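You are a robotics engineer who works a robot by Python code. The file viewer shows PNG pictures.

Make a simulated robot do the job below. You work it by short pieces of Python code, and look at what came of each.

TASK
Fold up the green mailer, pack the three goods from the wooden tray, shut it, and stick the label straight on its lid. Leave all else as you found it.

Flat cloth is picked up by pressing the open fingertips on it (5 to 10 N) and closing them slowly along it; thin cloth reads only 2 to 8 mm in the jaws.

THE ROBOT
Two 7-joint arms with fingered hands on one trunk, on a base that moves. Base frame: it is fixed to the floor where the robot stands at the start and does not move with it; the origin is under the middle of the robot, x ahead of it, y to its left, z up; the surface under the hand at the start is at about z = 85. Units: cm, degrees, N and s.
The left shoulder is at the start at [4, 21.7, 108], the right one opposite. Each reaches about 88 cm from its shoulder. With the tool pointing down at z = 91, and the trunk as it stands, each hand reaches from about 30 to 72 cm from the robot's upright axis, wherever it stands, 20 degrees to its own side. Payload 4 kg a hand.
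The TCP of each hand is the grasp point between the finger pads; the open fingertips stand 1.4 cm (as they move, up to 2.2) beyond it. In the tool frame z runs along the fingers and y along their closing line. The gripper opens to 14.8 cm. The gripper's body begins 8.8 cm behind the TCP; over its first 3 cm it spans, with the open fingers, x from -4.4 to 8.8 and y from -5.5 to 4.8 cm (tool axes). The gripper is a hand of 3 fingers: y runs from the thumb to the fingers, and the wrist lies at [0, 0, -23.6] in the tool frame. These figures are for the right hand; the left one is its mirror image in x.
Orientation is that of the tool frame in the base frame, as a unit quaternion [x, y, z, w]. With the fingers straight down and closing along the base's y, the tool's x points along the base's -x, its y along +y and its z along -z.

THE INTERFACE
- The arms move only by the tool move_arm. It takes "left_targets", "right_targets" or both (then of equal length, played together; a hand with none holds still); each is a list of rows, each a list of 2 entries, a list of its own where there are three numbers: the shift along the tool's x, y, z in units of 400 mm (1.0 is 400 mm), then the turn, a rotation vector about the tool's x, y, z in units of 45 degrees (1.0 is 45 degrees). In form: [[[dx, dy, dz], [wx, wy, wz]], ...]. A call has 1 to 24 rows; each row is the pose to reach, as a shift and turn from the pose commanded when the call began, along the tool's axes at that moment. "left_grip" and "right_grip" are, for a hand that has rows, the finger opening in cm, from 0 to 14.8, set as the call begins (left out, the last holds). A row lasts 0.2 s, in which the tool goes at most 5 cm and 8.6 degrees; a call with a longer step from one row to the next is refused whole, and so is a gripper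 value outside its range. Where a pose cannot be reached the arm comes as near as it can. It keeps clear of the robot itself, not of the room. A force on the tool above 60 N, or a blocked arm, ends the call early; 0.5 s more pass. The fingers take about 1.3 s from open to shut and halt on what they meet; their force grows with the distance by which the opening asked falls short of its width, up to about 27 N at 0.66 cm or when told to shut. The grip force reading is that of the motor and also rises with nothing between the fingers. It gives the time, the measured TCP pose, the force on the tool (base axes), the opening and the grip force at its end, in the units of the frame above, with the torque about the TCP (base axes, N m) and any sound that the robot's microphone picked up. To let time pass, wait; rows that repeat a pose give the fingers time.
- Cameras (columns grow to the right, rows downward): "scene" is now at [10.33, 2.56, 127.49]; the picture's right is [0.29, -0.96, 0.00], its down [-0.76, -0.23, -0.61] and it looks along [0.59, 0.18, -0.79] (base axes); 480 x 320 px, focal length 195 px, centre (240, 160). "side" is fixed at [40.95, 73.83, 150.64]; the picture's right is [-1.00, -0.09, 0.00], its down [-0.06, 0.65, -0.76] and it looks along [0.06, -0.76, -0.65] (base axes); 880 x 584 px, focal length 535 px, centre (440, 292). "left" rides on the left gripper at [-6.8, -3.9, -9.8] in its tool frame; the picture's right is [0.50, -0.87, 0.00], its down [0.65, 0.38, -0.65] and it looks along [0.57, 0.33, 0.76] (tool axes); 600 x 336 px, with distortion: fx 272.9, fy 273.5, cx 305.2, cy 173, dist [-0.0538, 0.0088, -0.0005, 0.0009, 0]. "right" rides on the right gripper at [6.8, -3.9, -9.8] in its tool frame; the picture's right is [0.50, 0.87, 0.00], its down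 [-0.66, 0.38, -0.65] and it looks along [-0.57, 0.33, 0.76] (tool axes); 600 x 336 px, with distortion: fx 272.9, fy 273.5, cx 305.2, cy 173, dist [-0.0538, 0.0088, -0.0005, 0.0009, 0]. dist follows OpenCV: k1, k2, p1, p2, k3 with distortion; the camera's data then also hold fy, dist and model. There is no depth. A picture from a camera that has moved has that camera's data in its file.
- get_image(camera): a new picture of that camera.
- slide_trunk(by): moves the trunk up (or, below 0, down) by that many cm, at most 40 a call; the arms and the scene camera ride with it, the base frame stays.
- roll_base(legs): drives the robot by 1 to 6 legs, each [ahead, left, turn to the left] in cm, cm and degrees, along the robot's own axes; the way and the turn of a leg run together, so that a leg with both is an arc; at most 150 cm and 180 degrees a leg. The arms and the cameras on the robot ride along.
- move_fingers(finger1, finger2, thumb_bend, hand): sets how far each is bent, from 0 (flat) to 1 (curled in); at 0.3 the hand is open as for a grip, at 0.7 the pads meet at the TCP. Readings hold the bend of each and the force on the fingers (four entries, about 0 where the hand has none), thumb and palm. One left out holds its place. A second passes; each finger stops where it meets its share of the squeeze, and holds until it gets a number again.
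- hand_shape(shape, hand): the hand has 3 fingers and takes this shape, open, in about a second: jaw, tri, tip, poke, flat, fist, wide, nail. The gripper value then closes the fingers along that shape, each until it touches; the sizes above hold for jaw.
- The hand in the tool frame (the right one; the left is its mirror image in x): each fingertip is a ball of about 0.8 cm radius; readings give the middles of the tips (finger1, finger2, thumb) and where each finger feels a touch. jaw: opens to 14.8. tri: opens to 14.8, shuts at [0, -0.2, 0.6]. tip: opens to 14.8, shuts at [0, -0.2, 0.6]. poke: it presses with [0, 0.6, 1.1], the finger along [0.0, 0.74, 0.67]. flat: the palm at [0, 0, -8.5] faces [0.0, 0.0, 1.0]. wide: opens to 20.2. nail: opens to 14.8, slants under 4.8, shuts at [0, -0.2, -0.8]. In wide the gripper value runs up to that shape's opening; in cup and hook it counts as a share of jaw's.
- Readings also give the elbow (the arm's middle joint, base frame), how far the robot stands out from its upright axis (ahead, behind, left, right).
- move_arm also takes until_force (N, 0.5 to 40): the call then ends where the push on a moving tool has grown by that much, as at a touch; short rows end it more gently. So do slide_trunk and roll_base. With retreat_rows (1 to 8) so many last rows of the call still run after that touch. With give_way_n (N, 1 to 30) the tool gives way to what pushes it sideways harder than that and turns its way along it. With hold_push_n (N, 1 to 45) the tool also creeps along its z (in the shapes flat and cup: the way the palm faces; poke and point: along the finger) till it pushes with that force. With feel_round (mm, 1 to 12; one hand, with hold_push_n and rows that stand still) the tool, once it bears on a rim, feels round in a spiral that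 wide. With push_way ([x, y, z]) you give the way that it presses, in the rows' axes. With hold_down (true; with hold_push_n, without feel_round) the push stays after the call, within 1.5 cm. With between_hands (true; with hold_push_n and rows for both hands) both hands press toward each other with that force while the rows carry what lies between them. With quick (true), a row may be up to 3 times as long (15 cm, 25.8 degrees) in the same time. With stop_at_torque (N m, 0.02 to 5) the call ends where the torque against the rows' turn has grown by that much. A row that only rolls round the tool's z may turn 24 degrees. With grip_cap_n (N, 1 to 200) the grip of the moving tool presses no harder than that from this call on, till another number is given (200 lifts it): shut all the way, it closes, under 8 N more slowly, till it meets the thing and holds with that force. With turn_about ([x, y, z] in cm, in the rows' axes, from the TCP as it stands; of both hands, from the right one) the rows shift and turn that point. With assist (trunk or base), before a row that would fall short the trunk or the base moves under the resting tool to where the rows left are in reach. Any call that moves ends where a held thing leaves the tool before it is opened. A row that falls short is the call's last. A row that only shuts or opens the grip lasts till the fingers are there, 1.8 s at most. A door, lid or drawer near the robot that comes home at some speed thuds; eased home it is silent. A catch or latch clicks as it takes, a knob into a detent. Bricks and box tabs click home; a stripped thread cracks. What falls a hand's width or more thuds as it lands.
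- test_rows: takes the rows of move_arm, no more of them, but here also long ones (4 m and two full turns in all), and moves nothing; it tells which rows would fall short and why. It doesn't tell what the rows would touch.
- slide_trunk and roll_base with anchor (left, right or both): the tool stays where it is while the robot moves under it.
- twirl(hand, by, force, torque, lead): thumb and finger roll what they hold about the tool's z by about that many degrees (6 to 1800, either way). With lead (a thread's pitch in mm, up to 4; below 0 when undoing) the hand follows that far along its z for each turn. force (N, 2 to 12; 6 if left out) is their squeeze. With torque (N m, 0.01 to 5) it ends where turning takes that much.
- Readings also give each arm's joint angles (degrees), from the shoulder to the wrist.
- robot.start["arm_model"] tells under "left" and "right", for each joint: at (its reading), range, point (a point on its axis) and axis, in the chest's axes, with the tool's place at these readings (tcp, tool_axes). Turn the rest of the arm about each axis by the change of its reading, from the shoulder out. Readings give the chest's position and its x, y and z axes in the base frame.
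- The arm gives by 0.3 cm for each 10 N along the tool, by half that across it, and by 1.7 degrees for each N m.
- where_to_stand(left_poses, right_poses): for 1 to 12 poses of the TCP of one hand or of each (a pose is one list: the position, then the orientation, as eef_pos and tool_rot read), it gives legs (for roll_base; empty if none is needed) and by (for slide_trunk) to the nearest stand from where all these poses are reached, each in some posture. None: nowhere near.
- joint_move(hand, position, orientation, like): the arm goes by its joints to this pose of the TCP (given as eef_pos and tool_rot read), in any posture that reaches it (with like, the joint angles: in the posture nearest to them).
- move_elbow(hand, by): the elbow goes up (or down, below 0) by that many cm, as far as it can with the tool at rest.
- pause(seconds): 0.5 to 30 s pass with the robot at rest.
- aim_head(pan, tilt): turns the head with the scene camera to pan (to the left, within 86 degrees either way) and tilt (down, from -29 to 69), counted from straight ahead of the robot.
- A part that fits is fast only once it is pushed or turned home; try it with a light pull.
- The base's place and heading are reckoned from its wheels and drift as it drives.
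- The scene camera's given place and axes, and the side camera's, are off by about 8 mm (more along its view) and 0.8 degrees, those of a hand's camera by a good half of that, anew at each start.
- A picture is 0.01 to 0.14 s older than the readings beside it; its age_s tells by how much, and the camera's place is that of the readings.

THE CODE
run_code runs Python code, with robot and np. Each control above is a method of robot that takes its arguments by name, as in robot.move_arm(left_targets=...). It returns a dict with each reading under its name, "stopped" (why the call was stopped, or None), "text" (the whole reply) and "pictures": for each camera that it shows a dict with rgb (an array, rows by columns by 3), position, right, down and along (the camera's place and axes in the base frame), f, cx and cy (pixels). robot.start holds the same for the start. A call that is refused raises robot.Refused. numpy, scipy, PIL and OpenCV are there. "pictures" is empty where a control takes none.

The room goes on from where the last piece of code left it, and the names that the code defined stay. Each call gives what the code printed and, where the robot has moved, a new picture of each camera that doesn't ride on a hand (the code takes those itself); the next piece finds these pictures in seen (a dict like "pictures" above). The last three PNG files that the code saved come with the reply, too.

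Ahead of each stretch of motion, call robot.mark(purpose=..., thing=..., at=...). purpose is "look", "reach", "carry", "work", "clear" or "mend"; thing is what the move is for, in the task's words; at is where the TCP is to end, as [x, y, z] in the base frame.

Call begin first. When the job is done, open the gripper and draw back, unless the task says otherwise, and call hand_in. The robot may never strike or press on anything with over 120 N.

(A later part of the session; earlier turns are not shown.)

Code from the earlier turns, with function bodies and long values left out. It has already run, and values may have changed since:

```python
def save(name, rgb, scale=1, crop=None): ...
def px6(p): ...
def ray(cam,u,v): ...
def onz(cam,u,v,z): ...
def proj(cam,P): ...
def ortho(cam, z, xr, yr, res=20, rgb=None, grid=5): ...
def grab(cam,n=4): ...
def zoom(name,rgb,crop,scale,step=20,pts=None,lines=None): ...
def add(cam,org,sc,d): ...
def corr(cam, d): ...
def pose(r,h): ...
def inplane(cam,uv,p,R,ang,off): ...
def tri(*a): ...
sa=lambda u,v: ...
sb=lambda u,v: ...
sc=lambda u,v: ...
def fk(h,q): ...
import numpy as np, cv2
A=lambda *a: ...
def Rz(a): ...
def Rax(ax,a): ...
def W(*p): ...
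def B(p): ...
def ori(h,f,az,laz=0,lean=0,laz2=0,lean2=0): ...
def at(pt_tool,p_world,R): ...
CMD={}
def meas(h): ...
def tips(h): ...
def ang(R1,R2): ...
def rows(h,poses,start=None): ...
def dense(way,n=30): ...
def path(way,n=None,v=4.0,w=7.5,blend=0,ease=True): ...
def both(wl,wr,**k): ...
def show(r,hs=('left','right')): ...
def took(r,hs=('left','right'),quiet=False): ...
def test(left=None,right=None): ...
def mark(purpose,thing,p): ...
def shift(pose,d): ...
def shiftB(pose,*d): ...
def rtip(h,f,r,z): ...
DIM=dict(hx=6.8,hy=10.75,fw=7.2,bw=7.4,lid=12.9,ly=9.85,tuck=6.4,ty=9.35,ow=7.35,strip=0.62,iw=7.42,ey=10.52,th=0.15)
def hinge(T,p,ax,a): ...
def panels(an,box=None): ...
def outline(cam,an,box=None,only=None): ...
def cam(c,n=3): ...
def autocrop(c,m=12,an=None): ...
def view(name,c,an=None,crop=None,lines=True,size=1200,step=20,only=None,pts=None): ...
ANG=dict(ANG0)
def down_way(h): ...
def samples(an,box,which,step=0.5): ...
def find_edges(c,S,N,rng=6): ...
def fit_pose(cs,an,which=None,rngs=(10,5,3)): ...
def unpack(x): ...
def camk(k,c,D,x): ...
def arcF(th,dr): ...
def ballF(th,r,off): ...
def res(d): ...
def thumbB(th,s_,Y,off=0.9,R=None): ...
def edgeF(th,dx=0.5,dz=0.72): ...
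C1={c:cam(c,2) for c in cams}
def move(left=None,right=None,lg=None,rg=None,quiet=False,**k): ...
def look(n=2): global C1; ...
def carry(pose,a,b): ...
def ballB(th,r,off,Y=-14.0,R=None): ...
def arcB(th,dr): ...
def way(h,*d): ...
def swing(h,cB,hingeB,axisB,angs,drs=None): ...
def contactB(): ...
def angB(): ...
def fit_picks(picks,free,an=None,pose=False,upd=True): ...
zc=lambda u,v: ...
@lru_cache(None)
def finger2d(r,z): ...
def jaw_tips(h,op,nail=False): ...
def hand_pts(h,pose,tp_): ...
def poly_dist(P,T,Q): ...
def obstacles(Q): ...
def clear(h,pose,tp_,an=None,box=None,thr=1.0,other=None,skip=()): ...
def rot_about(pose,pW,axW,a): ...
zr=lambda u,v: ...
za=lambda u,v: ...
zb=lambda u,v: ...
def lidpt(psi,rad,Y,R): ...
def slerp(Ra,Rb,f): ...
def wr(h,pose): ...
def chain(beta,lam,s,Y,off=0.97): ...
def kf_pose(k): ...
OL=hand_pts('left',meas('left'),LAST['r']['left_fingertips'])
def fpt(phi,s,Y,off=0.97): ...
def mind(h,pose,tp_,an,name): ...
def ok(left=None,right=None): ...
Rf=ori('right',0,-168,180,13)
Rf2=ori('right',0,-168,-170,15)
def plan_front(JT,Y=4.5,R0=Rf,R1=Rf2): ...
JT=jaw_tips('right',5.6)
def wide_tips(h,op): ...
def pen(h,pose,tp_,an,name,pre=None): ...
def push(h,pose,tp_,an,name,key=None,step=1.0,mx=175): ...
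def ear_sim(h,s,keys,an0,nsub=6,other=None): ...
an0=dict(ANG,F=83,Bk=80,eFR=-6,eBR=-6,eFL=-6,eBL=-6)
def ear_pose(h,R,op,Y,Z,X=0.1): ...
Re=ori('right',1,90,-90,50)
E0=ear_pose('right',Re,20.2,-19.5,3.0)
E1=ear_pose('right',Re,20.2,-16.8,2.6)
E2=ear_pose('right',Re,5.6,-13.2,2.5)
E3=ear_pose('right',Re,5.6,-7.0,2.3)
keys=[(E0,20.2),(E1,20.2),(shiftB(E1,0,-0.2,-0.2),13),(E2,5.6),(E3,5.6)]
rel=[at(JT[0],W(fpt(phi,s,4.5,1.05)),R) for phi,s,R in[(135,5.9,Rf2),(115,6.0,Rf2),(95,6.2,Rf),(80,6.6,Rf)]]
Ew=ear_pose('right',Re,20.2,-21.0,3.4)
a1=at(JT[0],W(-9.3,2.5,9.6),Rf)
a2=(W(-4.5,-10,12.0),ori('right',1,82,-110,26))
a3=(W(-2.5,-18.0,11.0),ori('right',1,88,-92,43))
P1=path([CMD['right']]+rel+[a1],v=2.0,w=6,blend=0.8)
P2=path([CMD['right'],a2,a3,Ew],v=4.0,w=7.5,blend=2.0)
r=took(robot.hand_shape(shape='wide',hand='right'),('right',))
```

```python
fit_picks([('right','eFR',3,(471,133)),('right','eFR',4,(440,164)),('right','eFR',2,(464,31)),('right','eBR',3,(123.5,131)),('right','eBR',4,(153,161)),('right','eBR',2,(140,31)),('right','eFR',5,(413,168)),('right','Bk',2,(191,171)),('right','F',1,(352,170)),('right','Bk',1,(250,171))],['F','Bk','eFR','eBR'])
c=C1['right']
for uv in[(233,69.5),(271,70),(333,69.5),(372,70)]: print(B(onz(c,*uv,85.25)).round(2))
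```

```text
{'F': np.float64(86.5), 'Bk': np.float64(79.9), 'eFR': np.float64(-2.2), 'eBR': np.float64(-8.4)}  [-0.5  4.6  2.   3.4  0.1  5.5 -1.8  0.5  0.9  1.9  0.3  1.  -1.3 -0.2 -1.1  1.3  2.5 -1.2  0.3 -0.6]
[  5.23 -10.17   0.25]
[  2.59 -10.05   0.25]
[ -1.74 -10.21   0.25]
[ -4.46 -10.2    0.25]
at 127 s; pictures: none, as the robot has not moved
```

```python
E1=ear_pose('right',Re,20.2,-16.7,2.7,X=0.35); E2=ear_pose('right',Re,5.6,-13.2,2.5,X=0.15); E25=ear_pose('right',Re,5.6,-9.6,2.3,X=0.15)
move(right=path([CMD['right'],E1],n=3),quiet=True)
mark('work','green mailer',E3[0])
Em=shiftB(E1,-0.05,-0.2,-0.2)
PP=path([E1,Em],n=3,ease=False)+path([Em,E2],n=4,ease=False)+path([E2,E25],n=5,ease=False)
r=move(right=PP,rg=5.6); print(r['right_fingertips'])
look(2); an=dict(ANG,eFR=118,eBR=118); view('right.png',C1['right'],an=an); view('scene.png',C1['scene'],crop=(220,90,400,230),an=an,lines=False)
```

```text
t 131.2 stopped: None
  right tcpB [ 0.41 -9.09  4.38] F_B [ 0.47 -5.44  2.8 ] open 12.67 gf 4.7 ff [2.2, 0.0, 0.0, 0.0, 4.2, 0.0] q [67.7, 41.2, -64.2, 129.4, -126.6, 69.9, 113.6]
     tipsB [[-7.65, -12.17, 0.9], [0.5, -6.73, 6.38], [7.62, -11.44, 0.87]]
  + left_still pressing with : 28
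  + left_touch : [[-5.41, 3.67, 1.42], [5.42, 3.8, 1.31], None]
  + right_touch : [[4.51, 2.96, -6.08], None, [0.48, -9.04, 0.92]]
  + right joints allow a turn about the tool's z of : [100.0, -360.0]
   right err [ 0.26 -0.19  0.32] 0.3 elbow [21.89, -34.52, 96.45]
[[8.04, 4.68, -0.13], [-2.69, 1.44, 0.54], [0.06, -8.34, 0.44]]
right.png crop (0, 0, 600, 336) scale 2
scene.png crop (220, 90, 400, 230) scale 6
at 131 s; pictures: scene, side, right.png, scene.png
```

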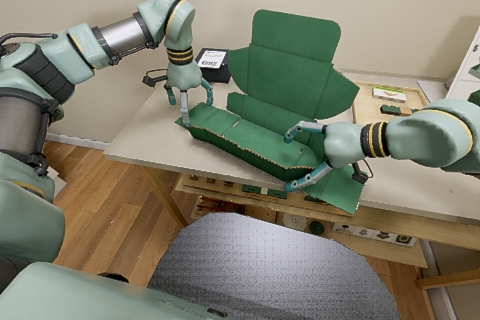

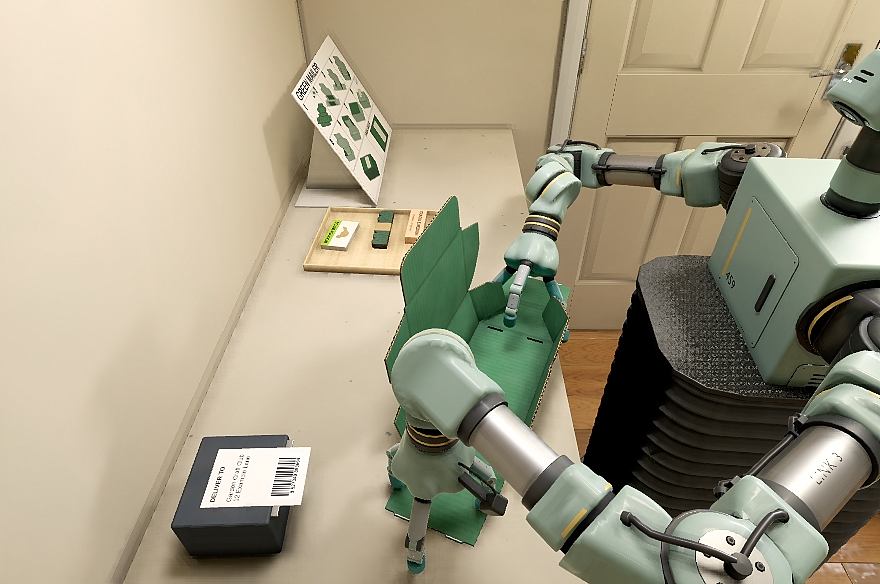

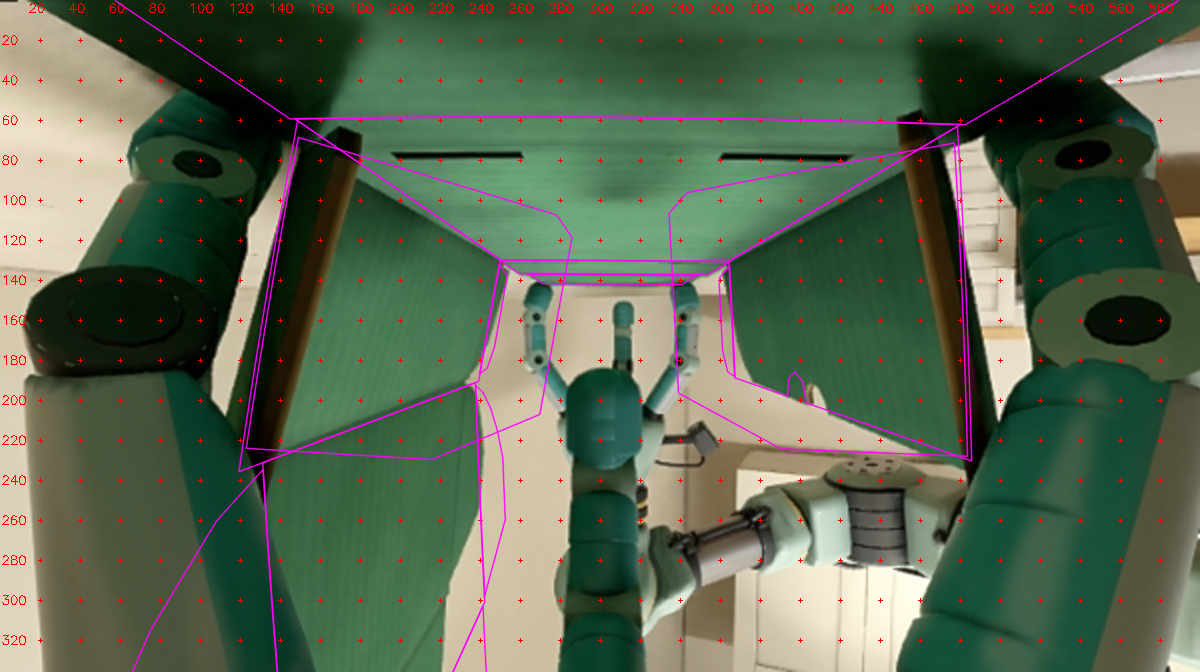

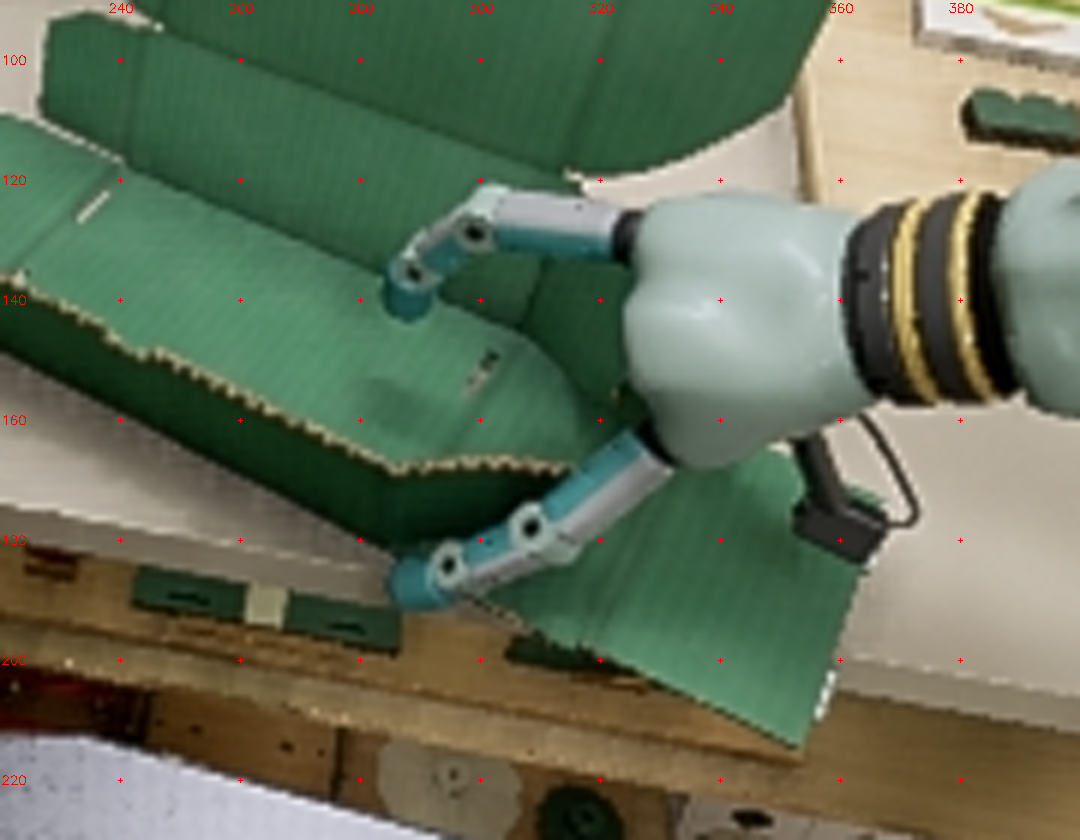

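```python
CMD['right']=E25
Pb=shiftB(E25,0,-3.9,1.5)
mark('mend','green mailer',Pb[0])
r=move(right=path([E25,shiftB(E25,0,-1.0,0.9),Pb],n=4)); print(r['right_fingertips'],r['right_bend'])
look(2); an=dict(ANG,eFR=30,eBR=30); view('right.png',C1['right'],an=an); view('side.png',C1['side'],crop=(440,220,620,400),lines=False)
```

```text
t 133.0 stopped: None
  right tcpB [  0.07 -12.89   5.75] F_B [ 0.44 -0.38  0.  ] open 6.8 gf 11.2 ff [1.2, 0.1, 0.1, 0.1, 1.6, 0.1] q [67.3, 47.6, -60.8, 132.6, -120.7, 69.7, 110.9]
     tipsB [[-4.45, -13.52, 3.35], [0.05, -13.53, 5.69], [3.95, -13.85, 3.6]]
  + left_still pressing with : 28
  + left_touch : [[-5.44, 3.7, 1.44], [5.51, 3.88, 1.36], None]
  + right_touch : [[3.7, 2.49, 1.42], None, [0.07, -3.88, 0.87]]
  + right joints allow a turn about the tool's z of : [110.0, -360.0]
   right err [-0.08 -0.09  0.19] 0.2 elbow [19.5, -37.63, 97.1]
[[4.21, 2.79, 1.05], [0.4, -0.21, -0.45], [0.02, -4.49, 0.64]] [0.47, 0.77, 0.5]
right.png crop (0, 0, 600, 336) scale 2
side.png crop (440, 220, 620, 400) scale 6
at 134 s; pictures: scene, side, right.png, side.png
```

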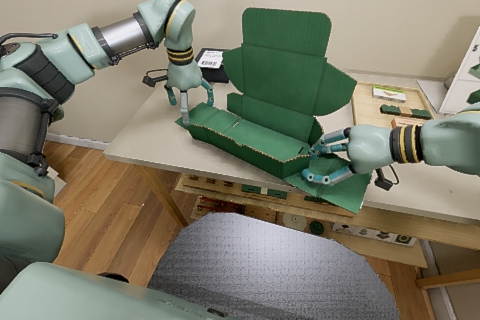

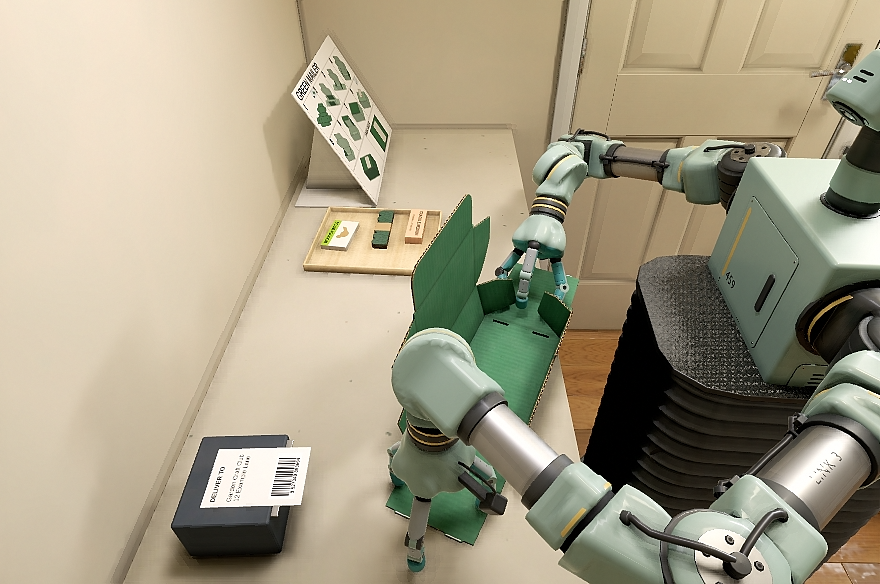

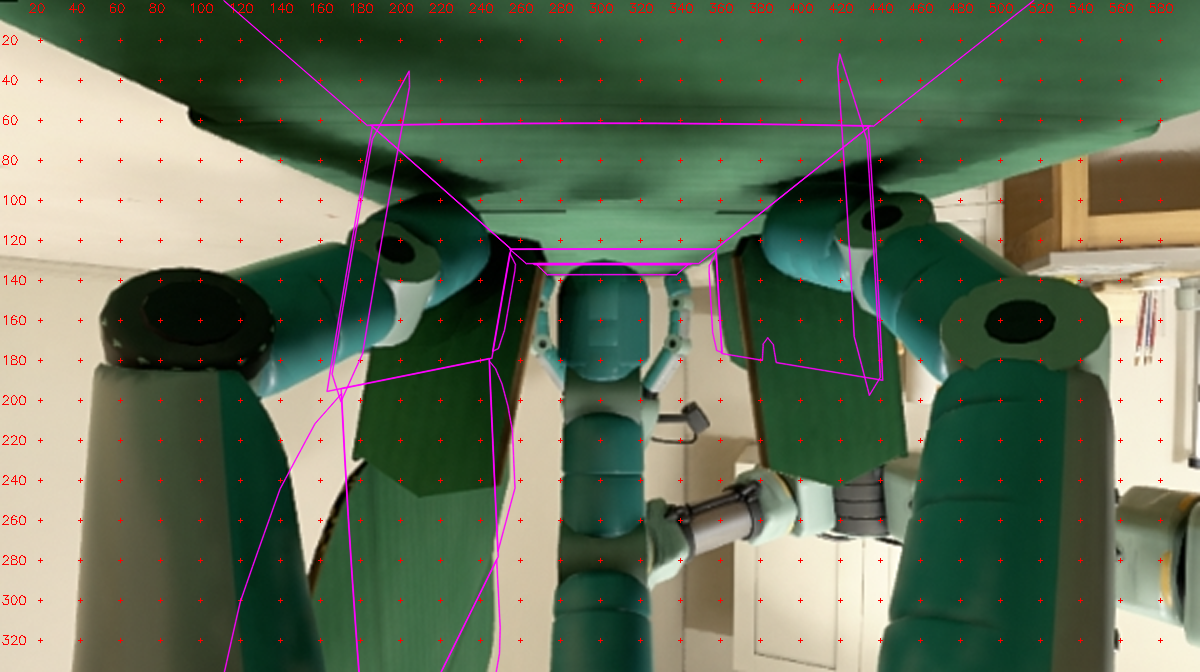

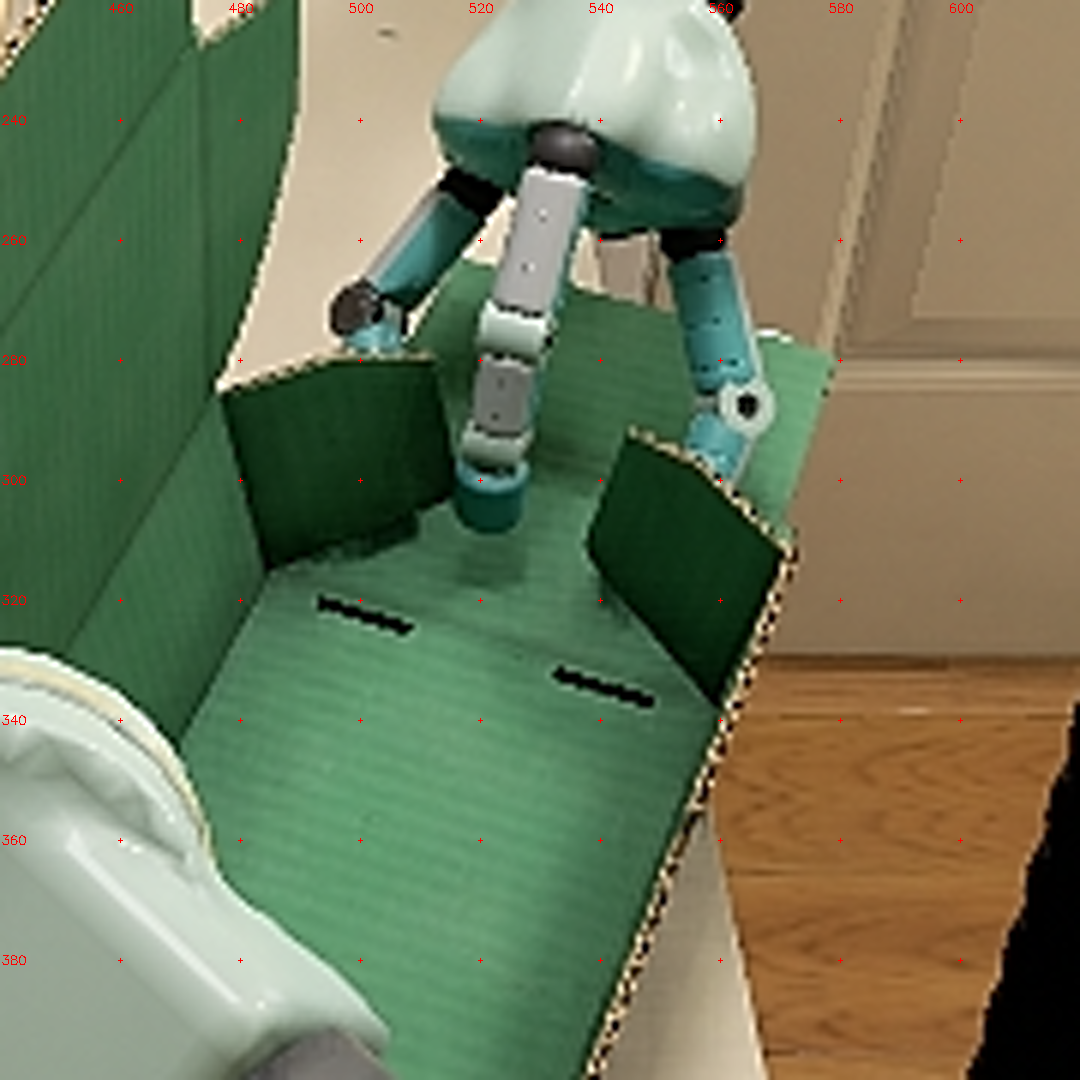

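```python
mark('work','green mailer',E3[0])
r=took(robot.move_fingers(finger1=0.55,finger2=0.45,thumb_bend=0.55,hand='right'),('right',)); print(r['right_fingertips'],r['right_bend'])
```

```text
t 134.8 stopped: None
  right tcpB [  0.08 -12.86   5.74] F_B [-0.56 -1.14 -0.4 ] open 4.45 gf 1.2 ff [0.9, 0.0, 0.0, 0.0, 1.0, 0.1] q [67.4, 47.5, -60.9, 132.5, -120.6, 69.8, 110.8]
     tipsB [[-2.72, -13.43, 4.04], [0.07, -10.88, 7.24], [3.22, -13.84, 4.07]]
  + left_mean force : [1.74, 1.38, 28.71]
  + left_still pressing with : 28
  + left_touch : [[-5.52, 3.65, 1.38], [5.5, 3.8, 1.45], None]
  + right_mean force : [-0.09, -1.39, -0.33]
  + right_touch : [[2.64, 1.89, 1.53], None, [-0.07, -3.09, 0.74]]
[[2.85, 1.58, 0.65], [-2.09, 1.22, 0.56], [0.08, -3.67, 0.31]] [0.57, 0.61, 0.52]
at 135 s; pictures: scene, side
```

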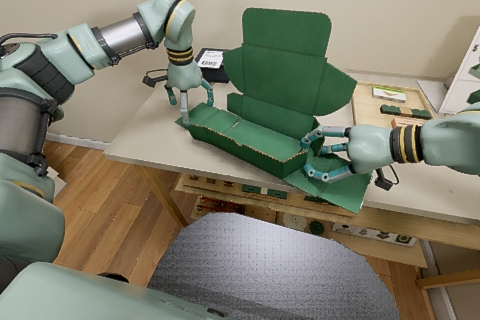

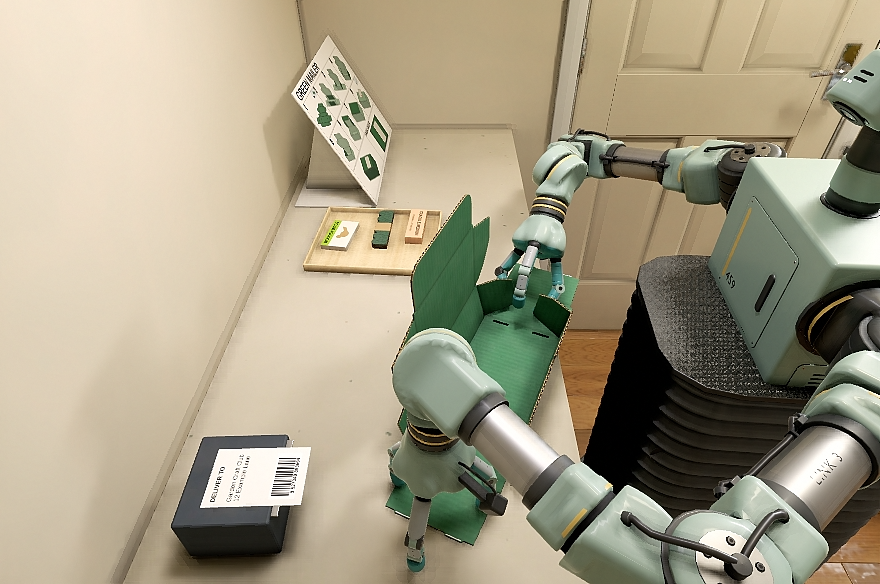

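```python
p0=CMD['right']
PP=path([p0,shiftB(p0,0,0.6,-1.9),shiftB(p0,0,4.0,-2.0)],n=7,blend=0.5)
r=move(right=PP); print(r['right_fingertips'],r['right_bend'])
look(2); an=dict(ANG,eFR=118,eBR=118,F=80,Bk=73); view('right.png',C1['right'],an=an); view('side.png',C1['side'],crop=(440,220,620,400),an=an)
```

```text
t 136.8 stopped: None
  right tcpB [ 0.21 -8.83  3.64] F_B [-1.26 -2.22 -0.8 ] open 4.2 gf 0.9 ff [0.7, 0.1, 0.1, 0.0, 1.4, 0.0] q [66.2, 40.7, -63.7, 129.3, -127.7, 70.4, 113.4]
     tipsB [[-2.46, -9.51, 1.85], [0.2, -6.85, 5.14], [3.34, -9.82, 1.97]]
  + left_still pressing with : 28
  + left_touch : [[-5.45, 3.71, 1.34], [5.41, 3.84, 1.37], None]
  + right_touch : [[2.52, 1.74, 1.58], None, [-0.52, -3.79, 1.18]]
  + right joints allow a turn about the tool's z of : [100.0, -360.0]
   right err [ 0.06 -0.03  0.08] 0.2 elbow [21.69, -34.54, 95.55]
[[2.9, 1.41, 0.63], [-2.09, 1.22, 0.56], [0.08, -3.67, 0.31]] [0.57, 0.61, 0.52]
right.png crop (0, 0, 600, 336) scale 2
side.png crop (440, 220, 620, 400) scale 6
at 137 s; pictures: scene, side, right.png, side.png
```

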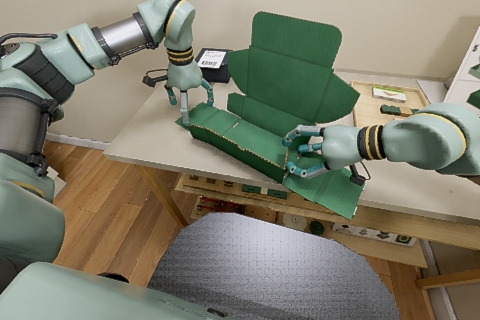

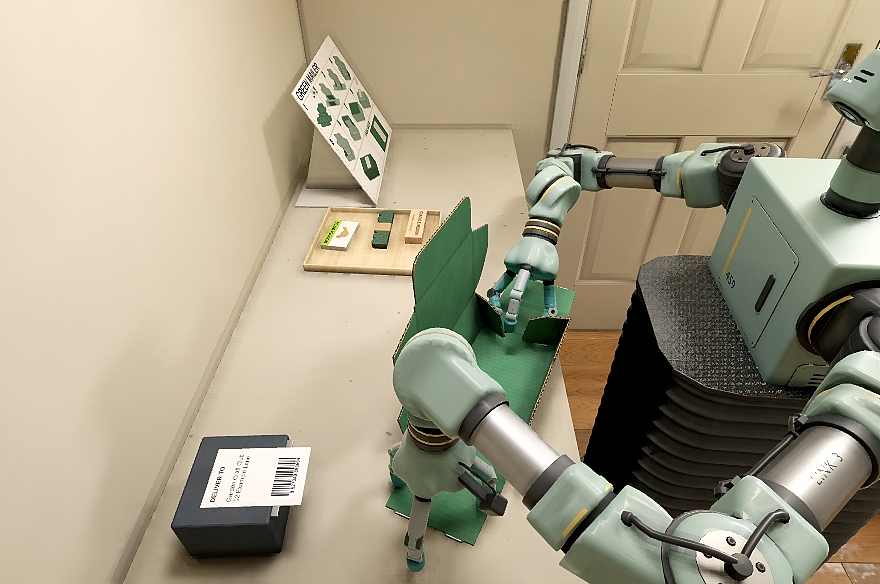

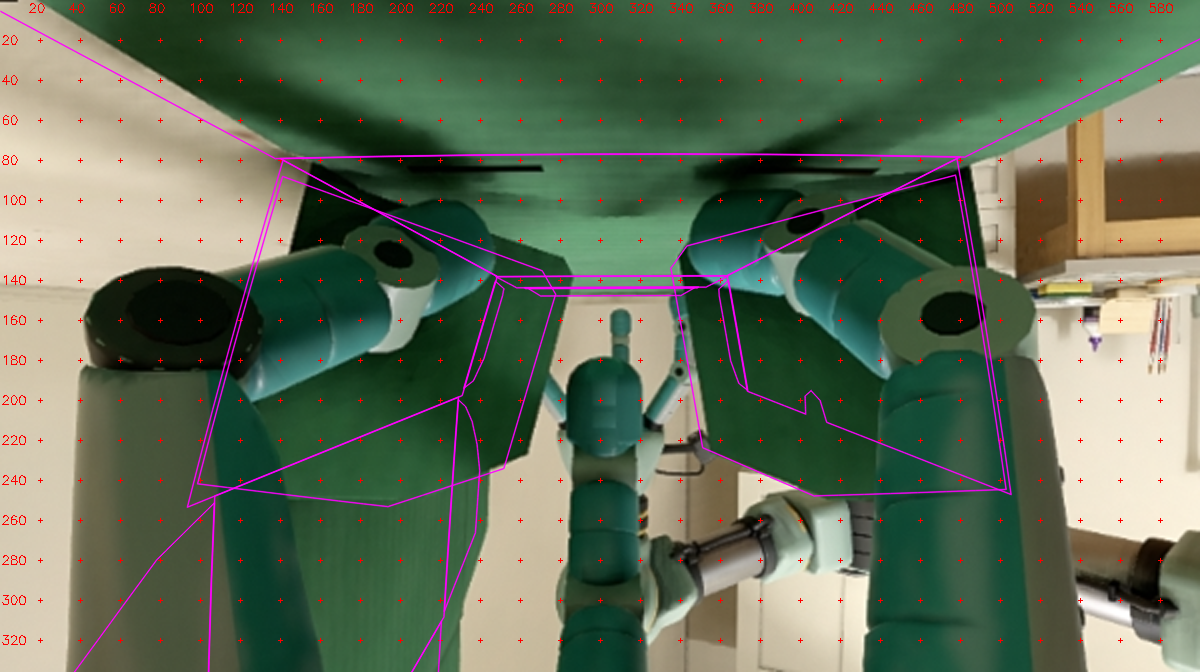

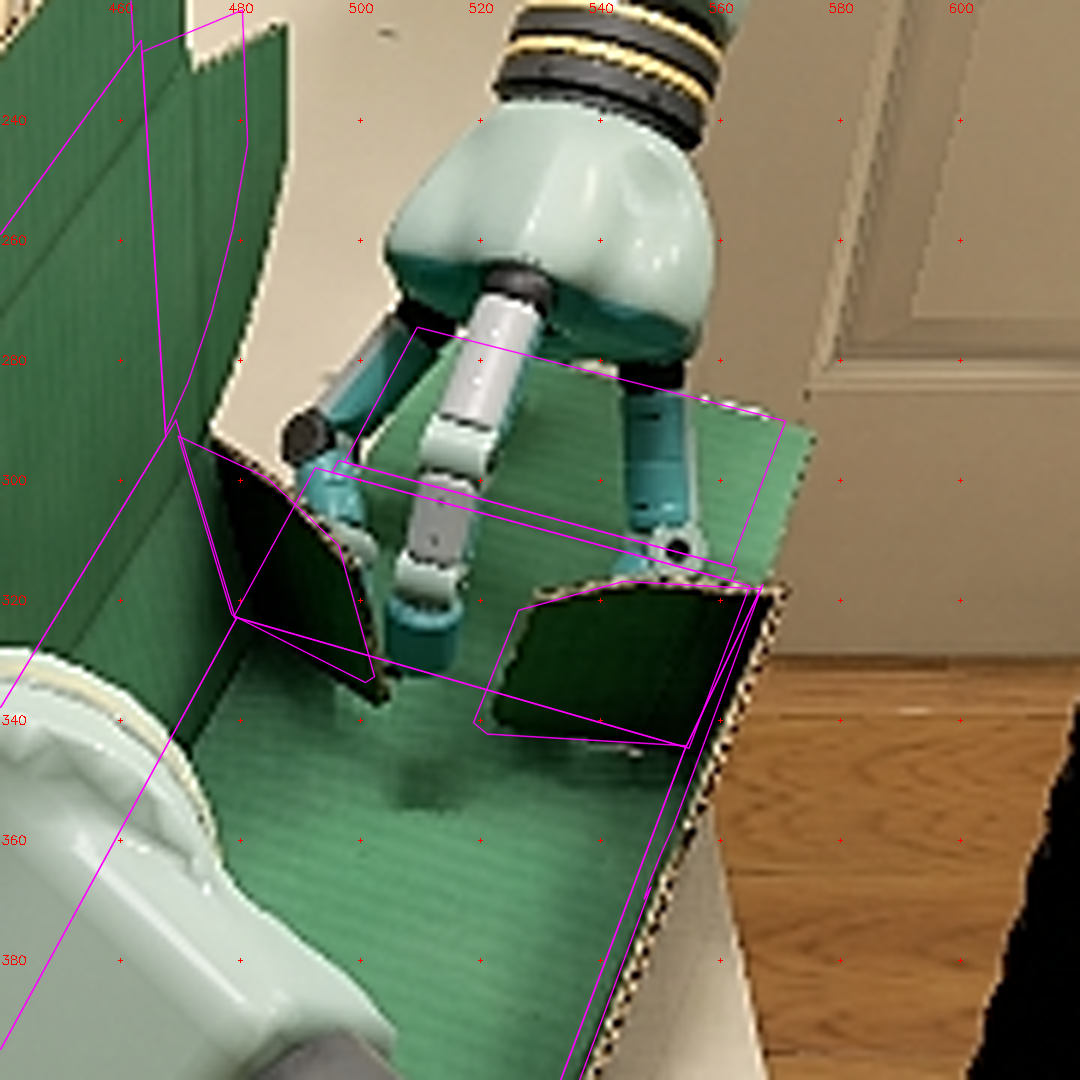

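```python
ANG.update(eFR=115,eBR=115,F=80,Bk=75)
fit_picks([('side','iR',3,(576,291.5)),('scene','iR',3,(350,217)),('side','iL',2,(385,511)),('side','iL',3,(476,544)),('right','base',0,(484,81)),('right','base',1,(156,80)),('side','base',1,(482,323)),('side','eBR',2,(503.5,337.5)),('side','eFR',3,(529,319.5)),('side','eFR',5,(571,319)),('side','Bk',2,(475,292)),('side','lid',2,(471.5,232)),('right','eBR',3,(263,226)),('right','eFR',3,(353,226))],['F','Bk','eFR','eBR'],pose=True)
print(B(tips('right')))
view('right.png',C1['right']); view('left.png',C1['left'])
```

```text
{'F': np.float64(80.6), 'Bk': np.float64(75.6), 'eFR': np.float64(109.4), 'eBR': np.float64(122.9)} {'c': array([36.31, 17.53, 85.  ]), 'yaw': np.float64(-18.979518020103715)} [-2.7  0.5  0.3  0.7  0.9 -2.8 -1.   2.7  1.3  0.3 -0.5  1.1 -0.6  1.7 -1.1  0.1 -1.6 -0.  -2.3  1.2 -1.9 -0.3 -0.2 -3.1  0.7 -0.1  0.4  0.2]
[[ -1.99  -9.85   1.85]
 [  0.66  -7.18   5.14]
 [  3.82 -10.13   1.97]]
right.png crop (0, 0, 600, 336) scale 2
left.png crop (0, 0, 600, 336) scale 2
at 137 s; pictures: right.png, left.png
```

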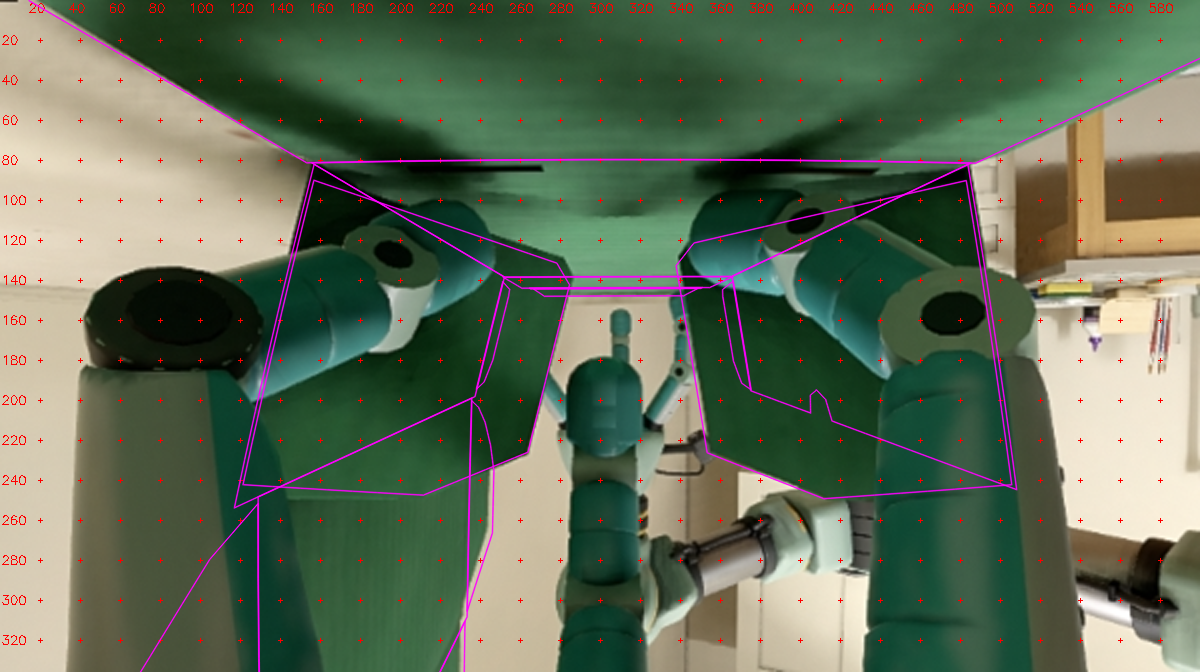

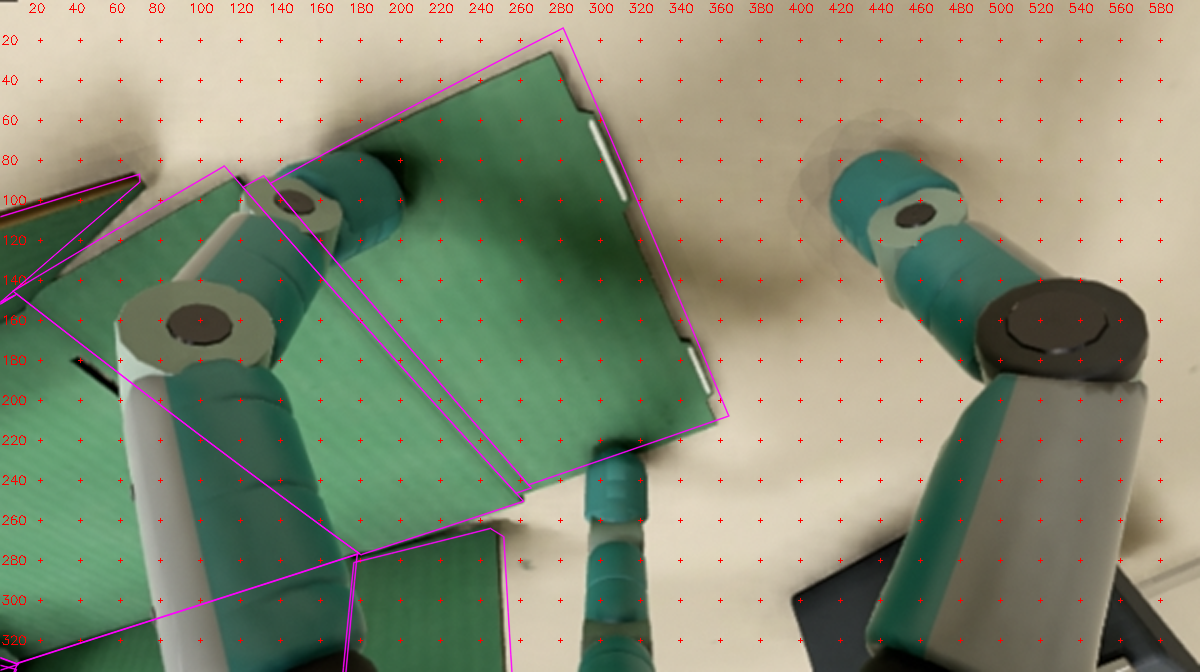

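```python
p0=CMD['right']
PP=path([p0,shiftB(p0,-0.7,1.0,0.1),shiftB(p0,-0.8,3.2,0.3)],n=6,blend=0.4)
r=move(right=PP,rg=6.4); print(r['right_fingertips'],r['right_bend'])
look(2); an=dict(ANG,eFR=140,eBR=140,F=76,Bk=70); view('right.png',C1['right'],an=an); view('side.png',C1['side'],crop=(440,220,620,400),an=an)
```

```text
t 138.6 stopped: None
  right tcpB [-0.19 -6.08  4.12] F_B [ 0.24 -1.93  0.  ] open 6.18 gf 0.0 ff [0.7, 0.0, 0.0, 0.0, 0.8, 0.0] q [68.2, 35.3, -66.0, 127.6, -131.5, 71.6, 117.3]
     tipsB [[-3.49, -7.06, 2.06], [-0.19, -3.71, 6.0], [3.45, -7.09, 2.26]]
  + left_still pressing with : 28
  + left_touch : [[-5.57, 3.69, 1.43], [5.54, 3.79, 1.42], None]
  + right_touch : [[3.89, 2.45, 0.99], None, [-0.41, -4.51, 1.32]]
  + right joints allow a turn about the tool's z of : [100.0, -360.0]
   right err [-0.01 -0.15  0.26] 0.2 elbow [23.62, -31.6, 95.31]
[[3.56, 1.75, 0.58], [-2.57, 1.47, 0.61], [-0.02, -4.19, 0.4]] [0.53, 0.58, 0.49]
right.png crop (0, 0, 600, 336) scale 2
side.png crop (440, 220, 620, 400) scale 6
at 139 s; pictures: scene, side, right.png, side.png
```

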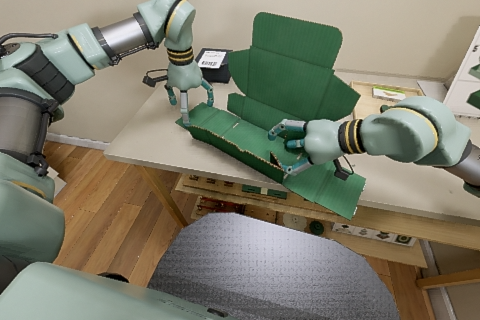

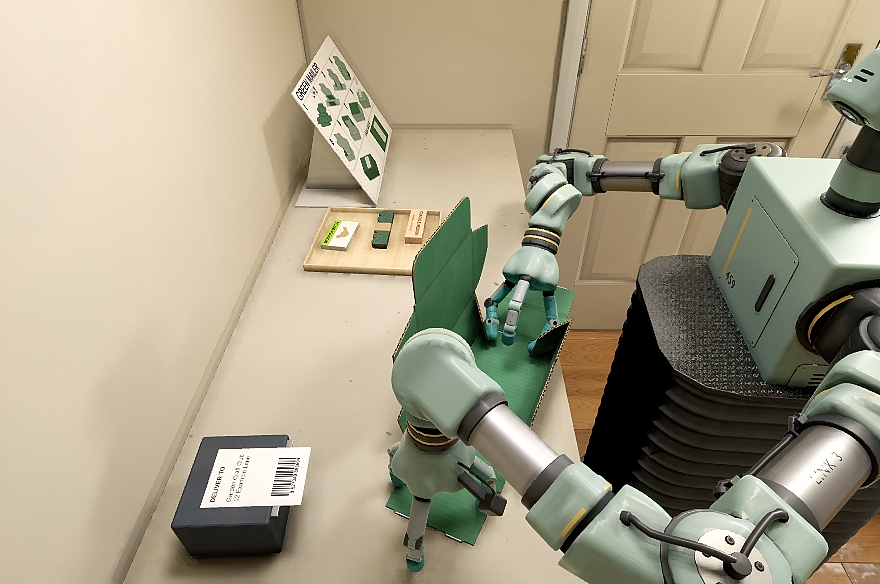

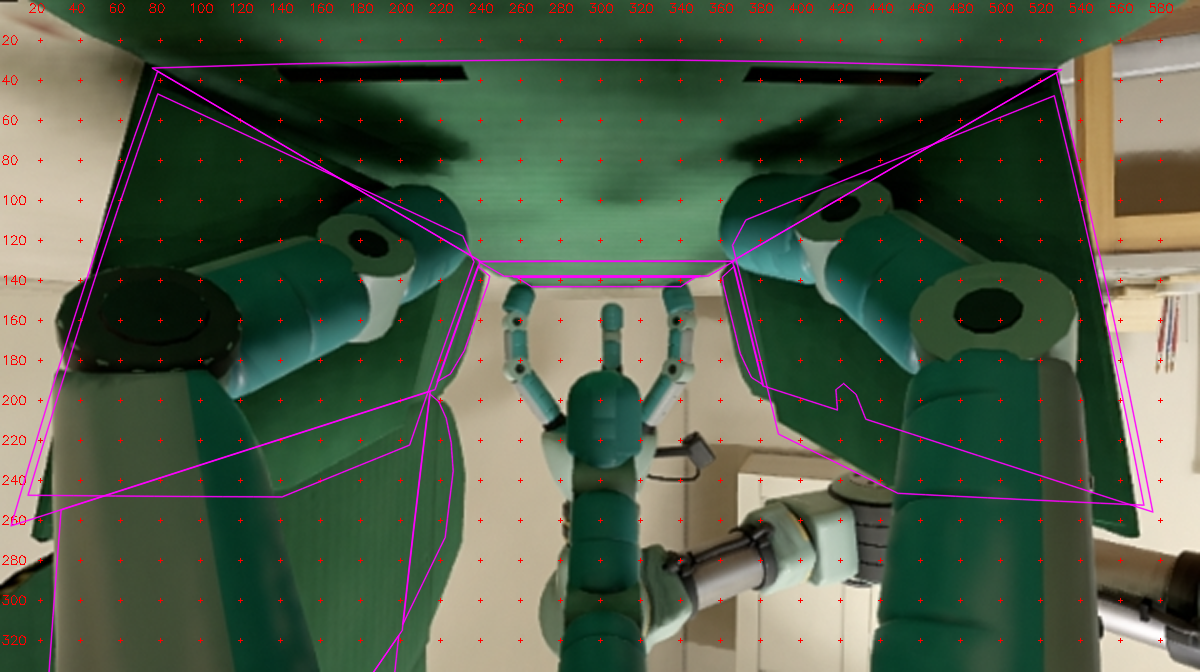

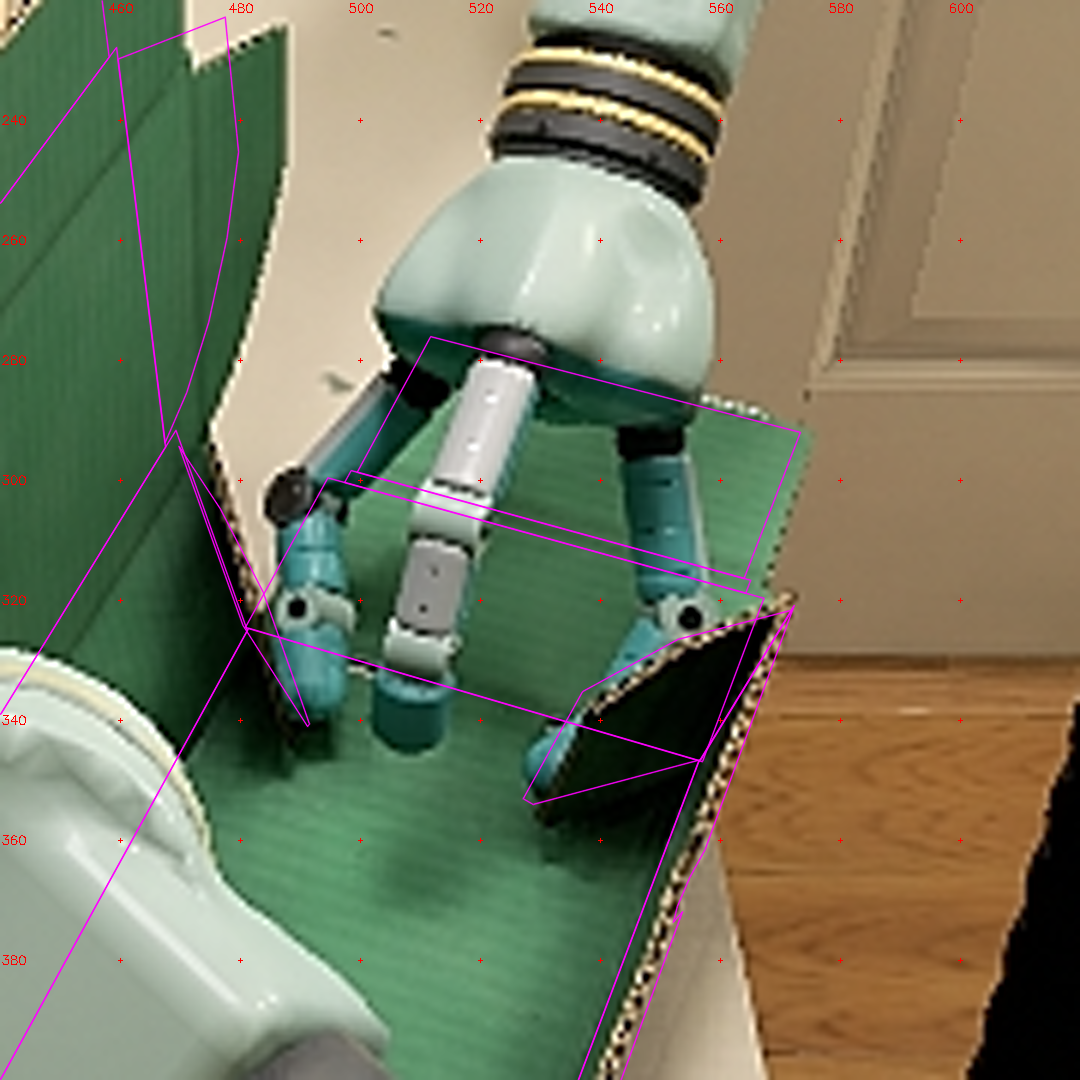

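```python
src='''
def side_an(an,s,a,g):
    S='L' if s>0 else 'R'; d=dict(an); d['o'+S]=a; d['s'+S]=g/2; d['i'+S]=g/2; return d
def side_pt(s,a,g,d,X,off=1.05):
    S='L' if s>0 else 'R'; T=panels(side_an({},s,a,g))['i'+S][1]
    y2=DIM['hy']+DIM['ow']+DIM['strip']
    return (T@A(X,s*(y2+d),DIM['th']*0.9-off,1))[:3]
def polar(s,rho,psi,X): return W(X,s*(DIM['hy']+rho*np.cos(np.radians(psi))),0.15+rho*np.sin(np.radians(psi)))
def Rside(h,s,L,dz=0): return ori(h,2,90*s+dz,90*s,L)
def pair(h,op): T=wide_tips(h,op); return (T[0]+T[1])/2
'''
exec(src); open('/workdir/runs/start0/lib7.py','w').write(src)
an1=dict(ANG,F=84,Bk=79,eFR=85,eBR=85,eFL=-3,eBL=-8)
h='right'; s=-1; op=4.4; T=wide_tips(h,op); Th=T[2]
RLv=ori('left',2,90); JL=jaw_tips('left',8.2); PLf=(W(0.3,4.2,1.7),RLv); OL=hand_pts('left',PLf,JL)
print('left',clear('left',PLf,JL,side_an(an1,-1,90,90),thr=1.5,skip=('base','table')))
K=[(at(Th,W(-3.3,-28.6,-1.1),Rside(h,s,50)),op,0,0),(at(Th,W(-3.3,-24.9,-1.1),Rside(h,s,50)),op,0,0),
   (at(Th,polar(s,13.7,12,-3.2),Rside(h,s,50)),op,14,5),(at(Th,polar(s,13.3,35,-2.6),Rside(h,s,50)),op,31,17),(at(Th,polar(s,13.0,60,-1.8),Rside(h,s,52)),op,53,25),
   (at(Th,polar(s,12.9,85,-1.0),Rside(h,s,57)),op,76,30),(at(Th,side_pt(s,90,42,5.4,-0.5),Rside(h,s,62)),op,90,42),
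   (at(Th,side_pt(s,90,44,1.8,-0.3),Rside(h,s,60)),op,90,44),(at(pair(h,op),side_pt(s,90,48,5.8,-0.2),Rside(h,s,42)),op,90,48),
   (at(pair(h,8.5),side_pt(s,90,62,5.7,0),Rside(h,s,36)),8.5,90,62),(at(pair(h,8.5),side_pt(s,90,90,5.5,0),Rside(h,s,25)),8.5,90,90),
   (at(pair(h,8.0),side_pt(s,90,115,5.3,0),Rside(h,s,14)),8.0,90,115),(at(pair(h,6.0),side_pt(s,90,140,5.2,0),Rside(h,s,6)),6.0,90,140),(at(pair(h,3.2),side_pt(s,90,162,5.2,0),Rside(h,s,2)),3.2,90,162)]
for P,o,a,g in K:
    T_=wide_tips(h,o); print(a,g,'th',B(P[0]+P[1]@T_[2]).round(1),'pair',B(P[0]+P[1]@pair(h,o)).round(1),'wr %.0f'%wr(h,P),clear(h,P,T_,side_an(an1,s,a,g),thr=0.7,other=OL))
r0=shiftB(CMD['right'],0.2,-8,0.6); r1=at(Th,W(-2.6,-27.5,3.0),Rside(h,s,50,15))
print(ok(right=[r0,r1]+[k[0] for k in K]))
```

```text
left f1_dist/Bk 0.7 f1_mid/Bk 0.8 f2_tip/oL 0.9 f2_dist/oL 0.9 f0_mid/F 1.0 wrist/tuck 1.0 f0_dist/F 1.1 f1_tip/Bk 1.4 f1_mid/lid 1.4
0 0 th [ -3.3 -28.6  -1.1] pair [ -3.3 -25.7   2.3] wr 27 
0 0 th [ -3.3 -24.9  -1.1] pair [ -3.3 -22.    2.3] wr 27 f2_tip/iR 0.3 f2_dist/iR 0.4
14 5 th [ -3.2 -24.2   3. ] pair [ -3.2 -21.3   6.4] wr 27 f2_tip/iR 0.1 f2_dist/iR 0.3
31 17 th [ -2.6 -21.6   7.8] pair [ -2.6 -18.8  11.2] wr 28 f2_tip/iR -0.2 f2_dist/iR 0.2
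53 25 th [ -1.8 -17.2  11.4] pair [ -1.8 -14.5  15. ] wr 30 f2_tip/iR -0.2 f2_dist/iR 0.3
76 30 th [ -1.  -11.9  13. ] pair [-1.  -9.4 16.8] wr 32 f2_tip/iR -0.2 f2_dist/iR 0.3
90 42 th [-0.5 -7.7 12.9] pair [-0.5 -5.6 16.8] wr 33 f2_tip/iR 0.1 f2_dist/iR 0.3
90 44 th [ -0.3 -10.   10.2] pair [-0.3 -7.8 14.1] wr 33 f2_tip/iR 0.1 f2_dist/iR 0.3
90 48 th [ -0.2 -10.2   9.8] pair [-0.2 -6.9 12.8] wr 36 f0_tip/iR 0.1 f1_tip/iR 0.1 f2_tip/iR 0.1 f0_dist/iR 0.4 f1_dist/iR 0.4 f2_dist/iR 0.4 f2_tip/sR 0.7
90 62 th [  0.  -12.    7.3] pair [ 0.  -5.9 11.7] wr 37 f1_tip/iR 0.1 f0_tip/iR 0.1 f2_tip/oR 0.3 f2_tip/sR 0.3 f0_dist/iR 0.5 f1_dist/iR 0.5 f2_tip/eFR 0.7
90 90 th [  0.  -11.7   5.9] pair [ 0.  -4.8  9.1] wr 40 f2_tip/oR -0.0 f1_tip/iR 0.1 f0_tip/iR 0.1 f2_tip/eFR 0.1 f2_dist/oR 0.4 f2_dist/eFR 0.4 f2_tip/eBR 0.5 f1_dist/iR 0.5 f0_dist/iR 0.5
90 115 th [  0.  -12.    4.9] pair [-0.  -5.   6.6] wr 43 f0_tip/iR 0.1 f1_tip/iR 0.1 f2_tip/eFR 0.2 f2_tip/oR 0.2 f2_tip/eBR 0.5 f1_dist/iR 0.5 f0_dist/iR 0.5 f2_dist/eFR 0.6 f2_dist/oR 0.6
90 140 th [ -0.  -11.7   3.9] pair [ 0.  -6.   4.5] wr 44 f2_tip/oR -0.0 f2_tip/eFR -0.0 f0_tip/iR 0.1 f1_tip/iR 0.1 f2_tip/eBR 0.2 f2_dist/eFR 0.3 f2_dist/oR 0.3 f0_dist/iR 0.4 f1_dist/iR 0.4 f2_dist/eBR 0.4
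90 162 th [ -0.  -11.1   2.9] pair [ 0.  -7.5  3.1] wr 45 f2_tip/oR -0.6 f2_tip/eFR -0.4 f2_tip/eBR -0.2 f2_dist/oR -0.2 f2_dist/eFR -0.2 f2_dist/eBR -0.0 f0_tip/iR 0.1 f1_tip/iR 0.1 f1_dist/iR 0.4 f0_dist/iR 0.4
OK
at 139 s; pictures: scene, side
```

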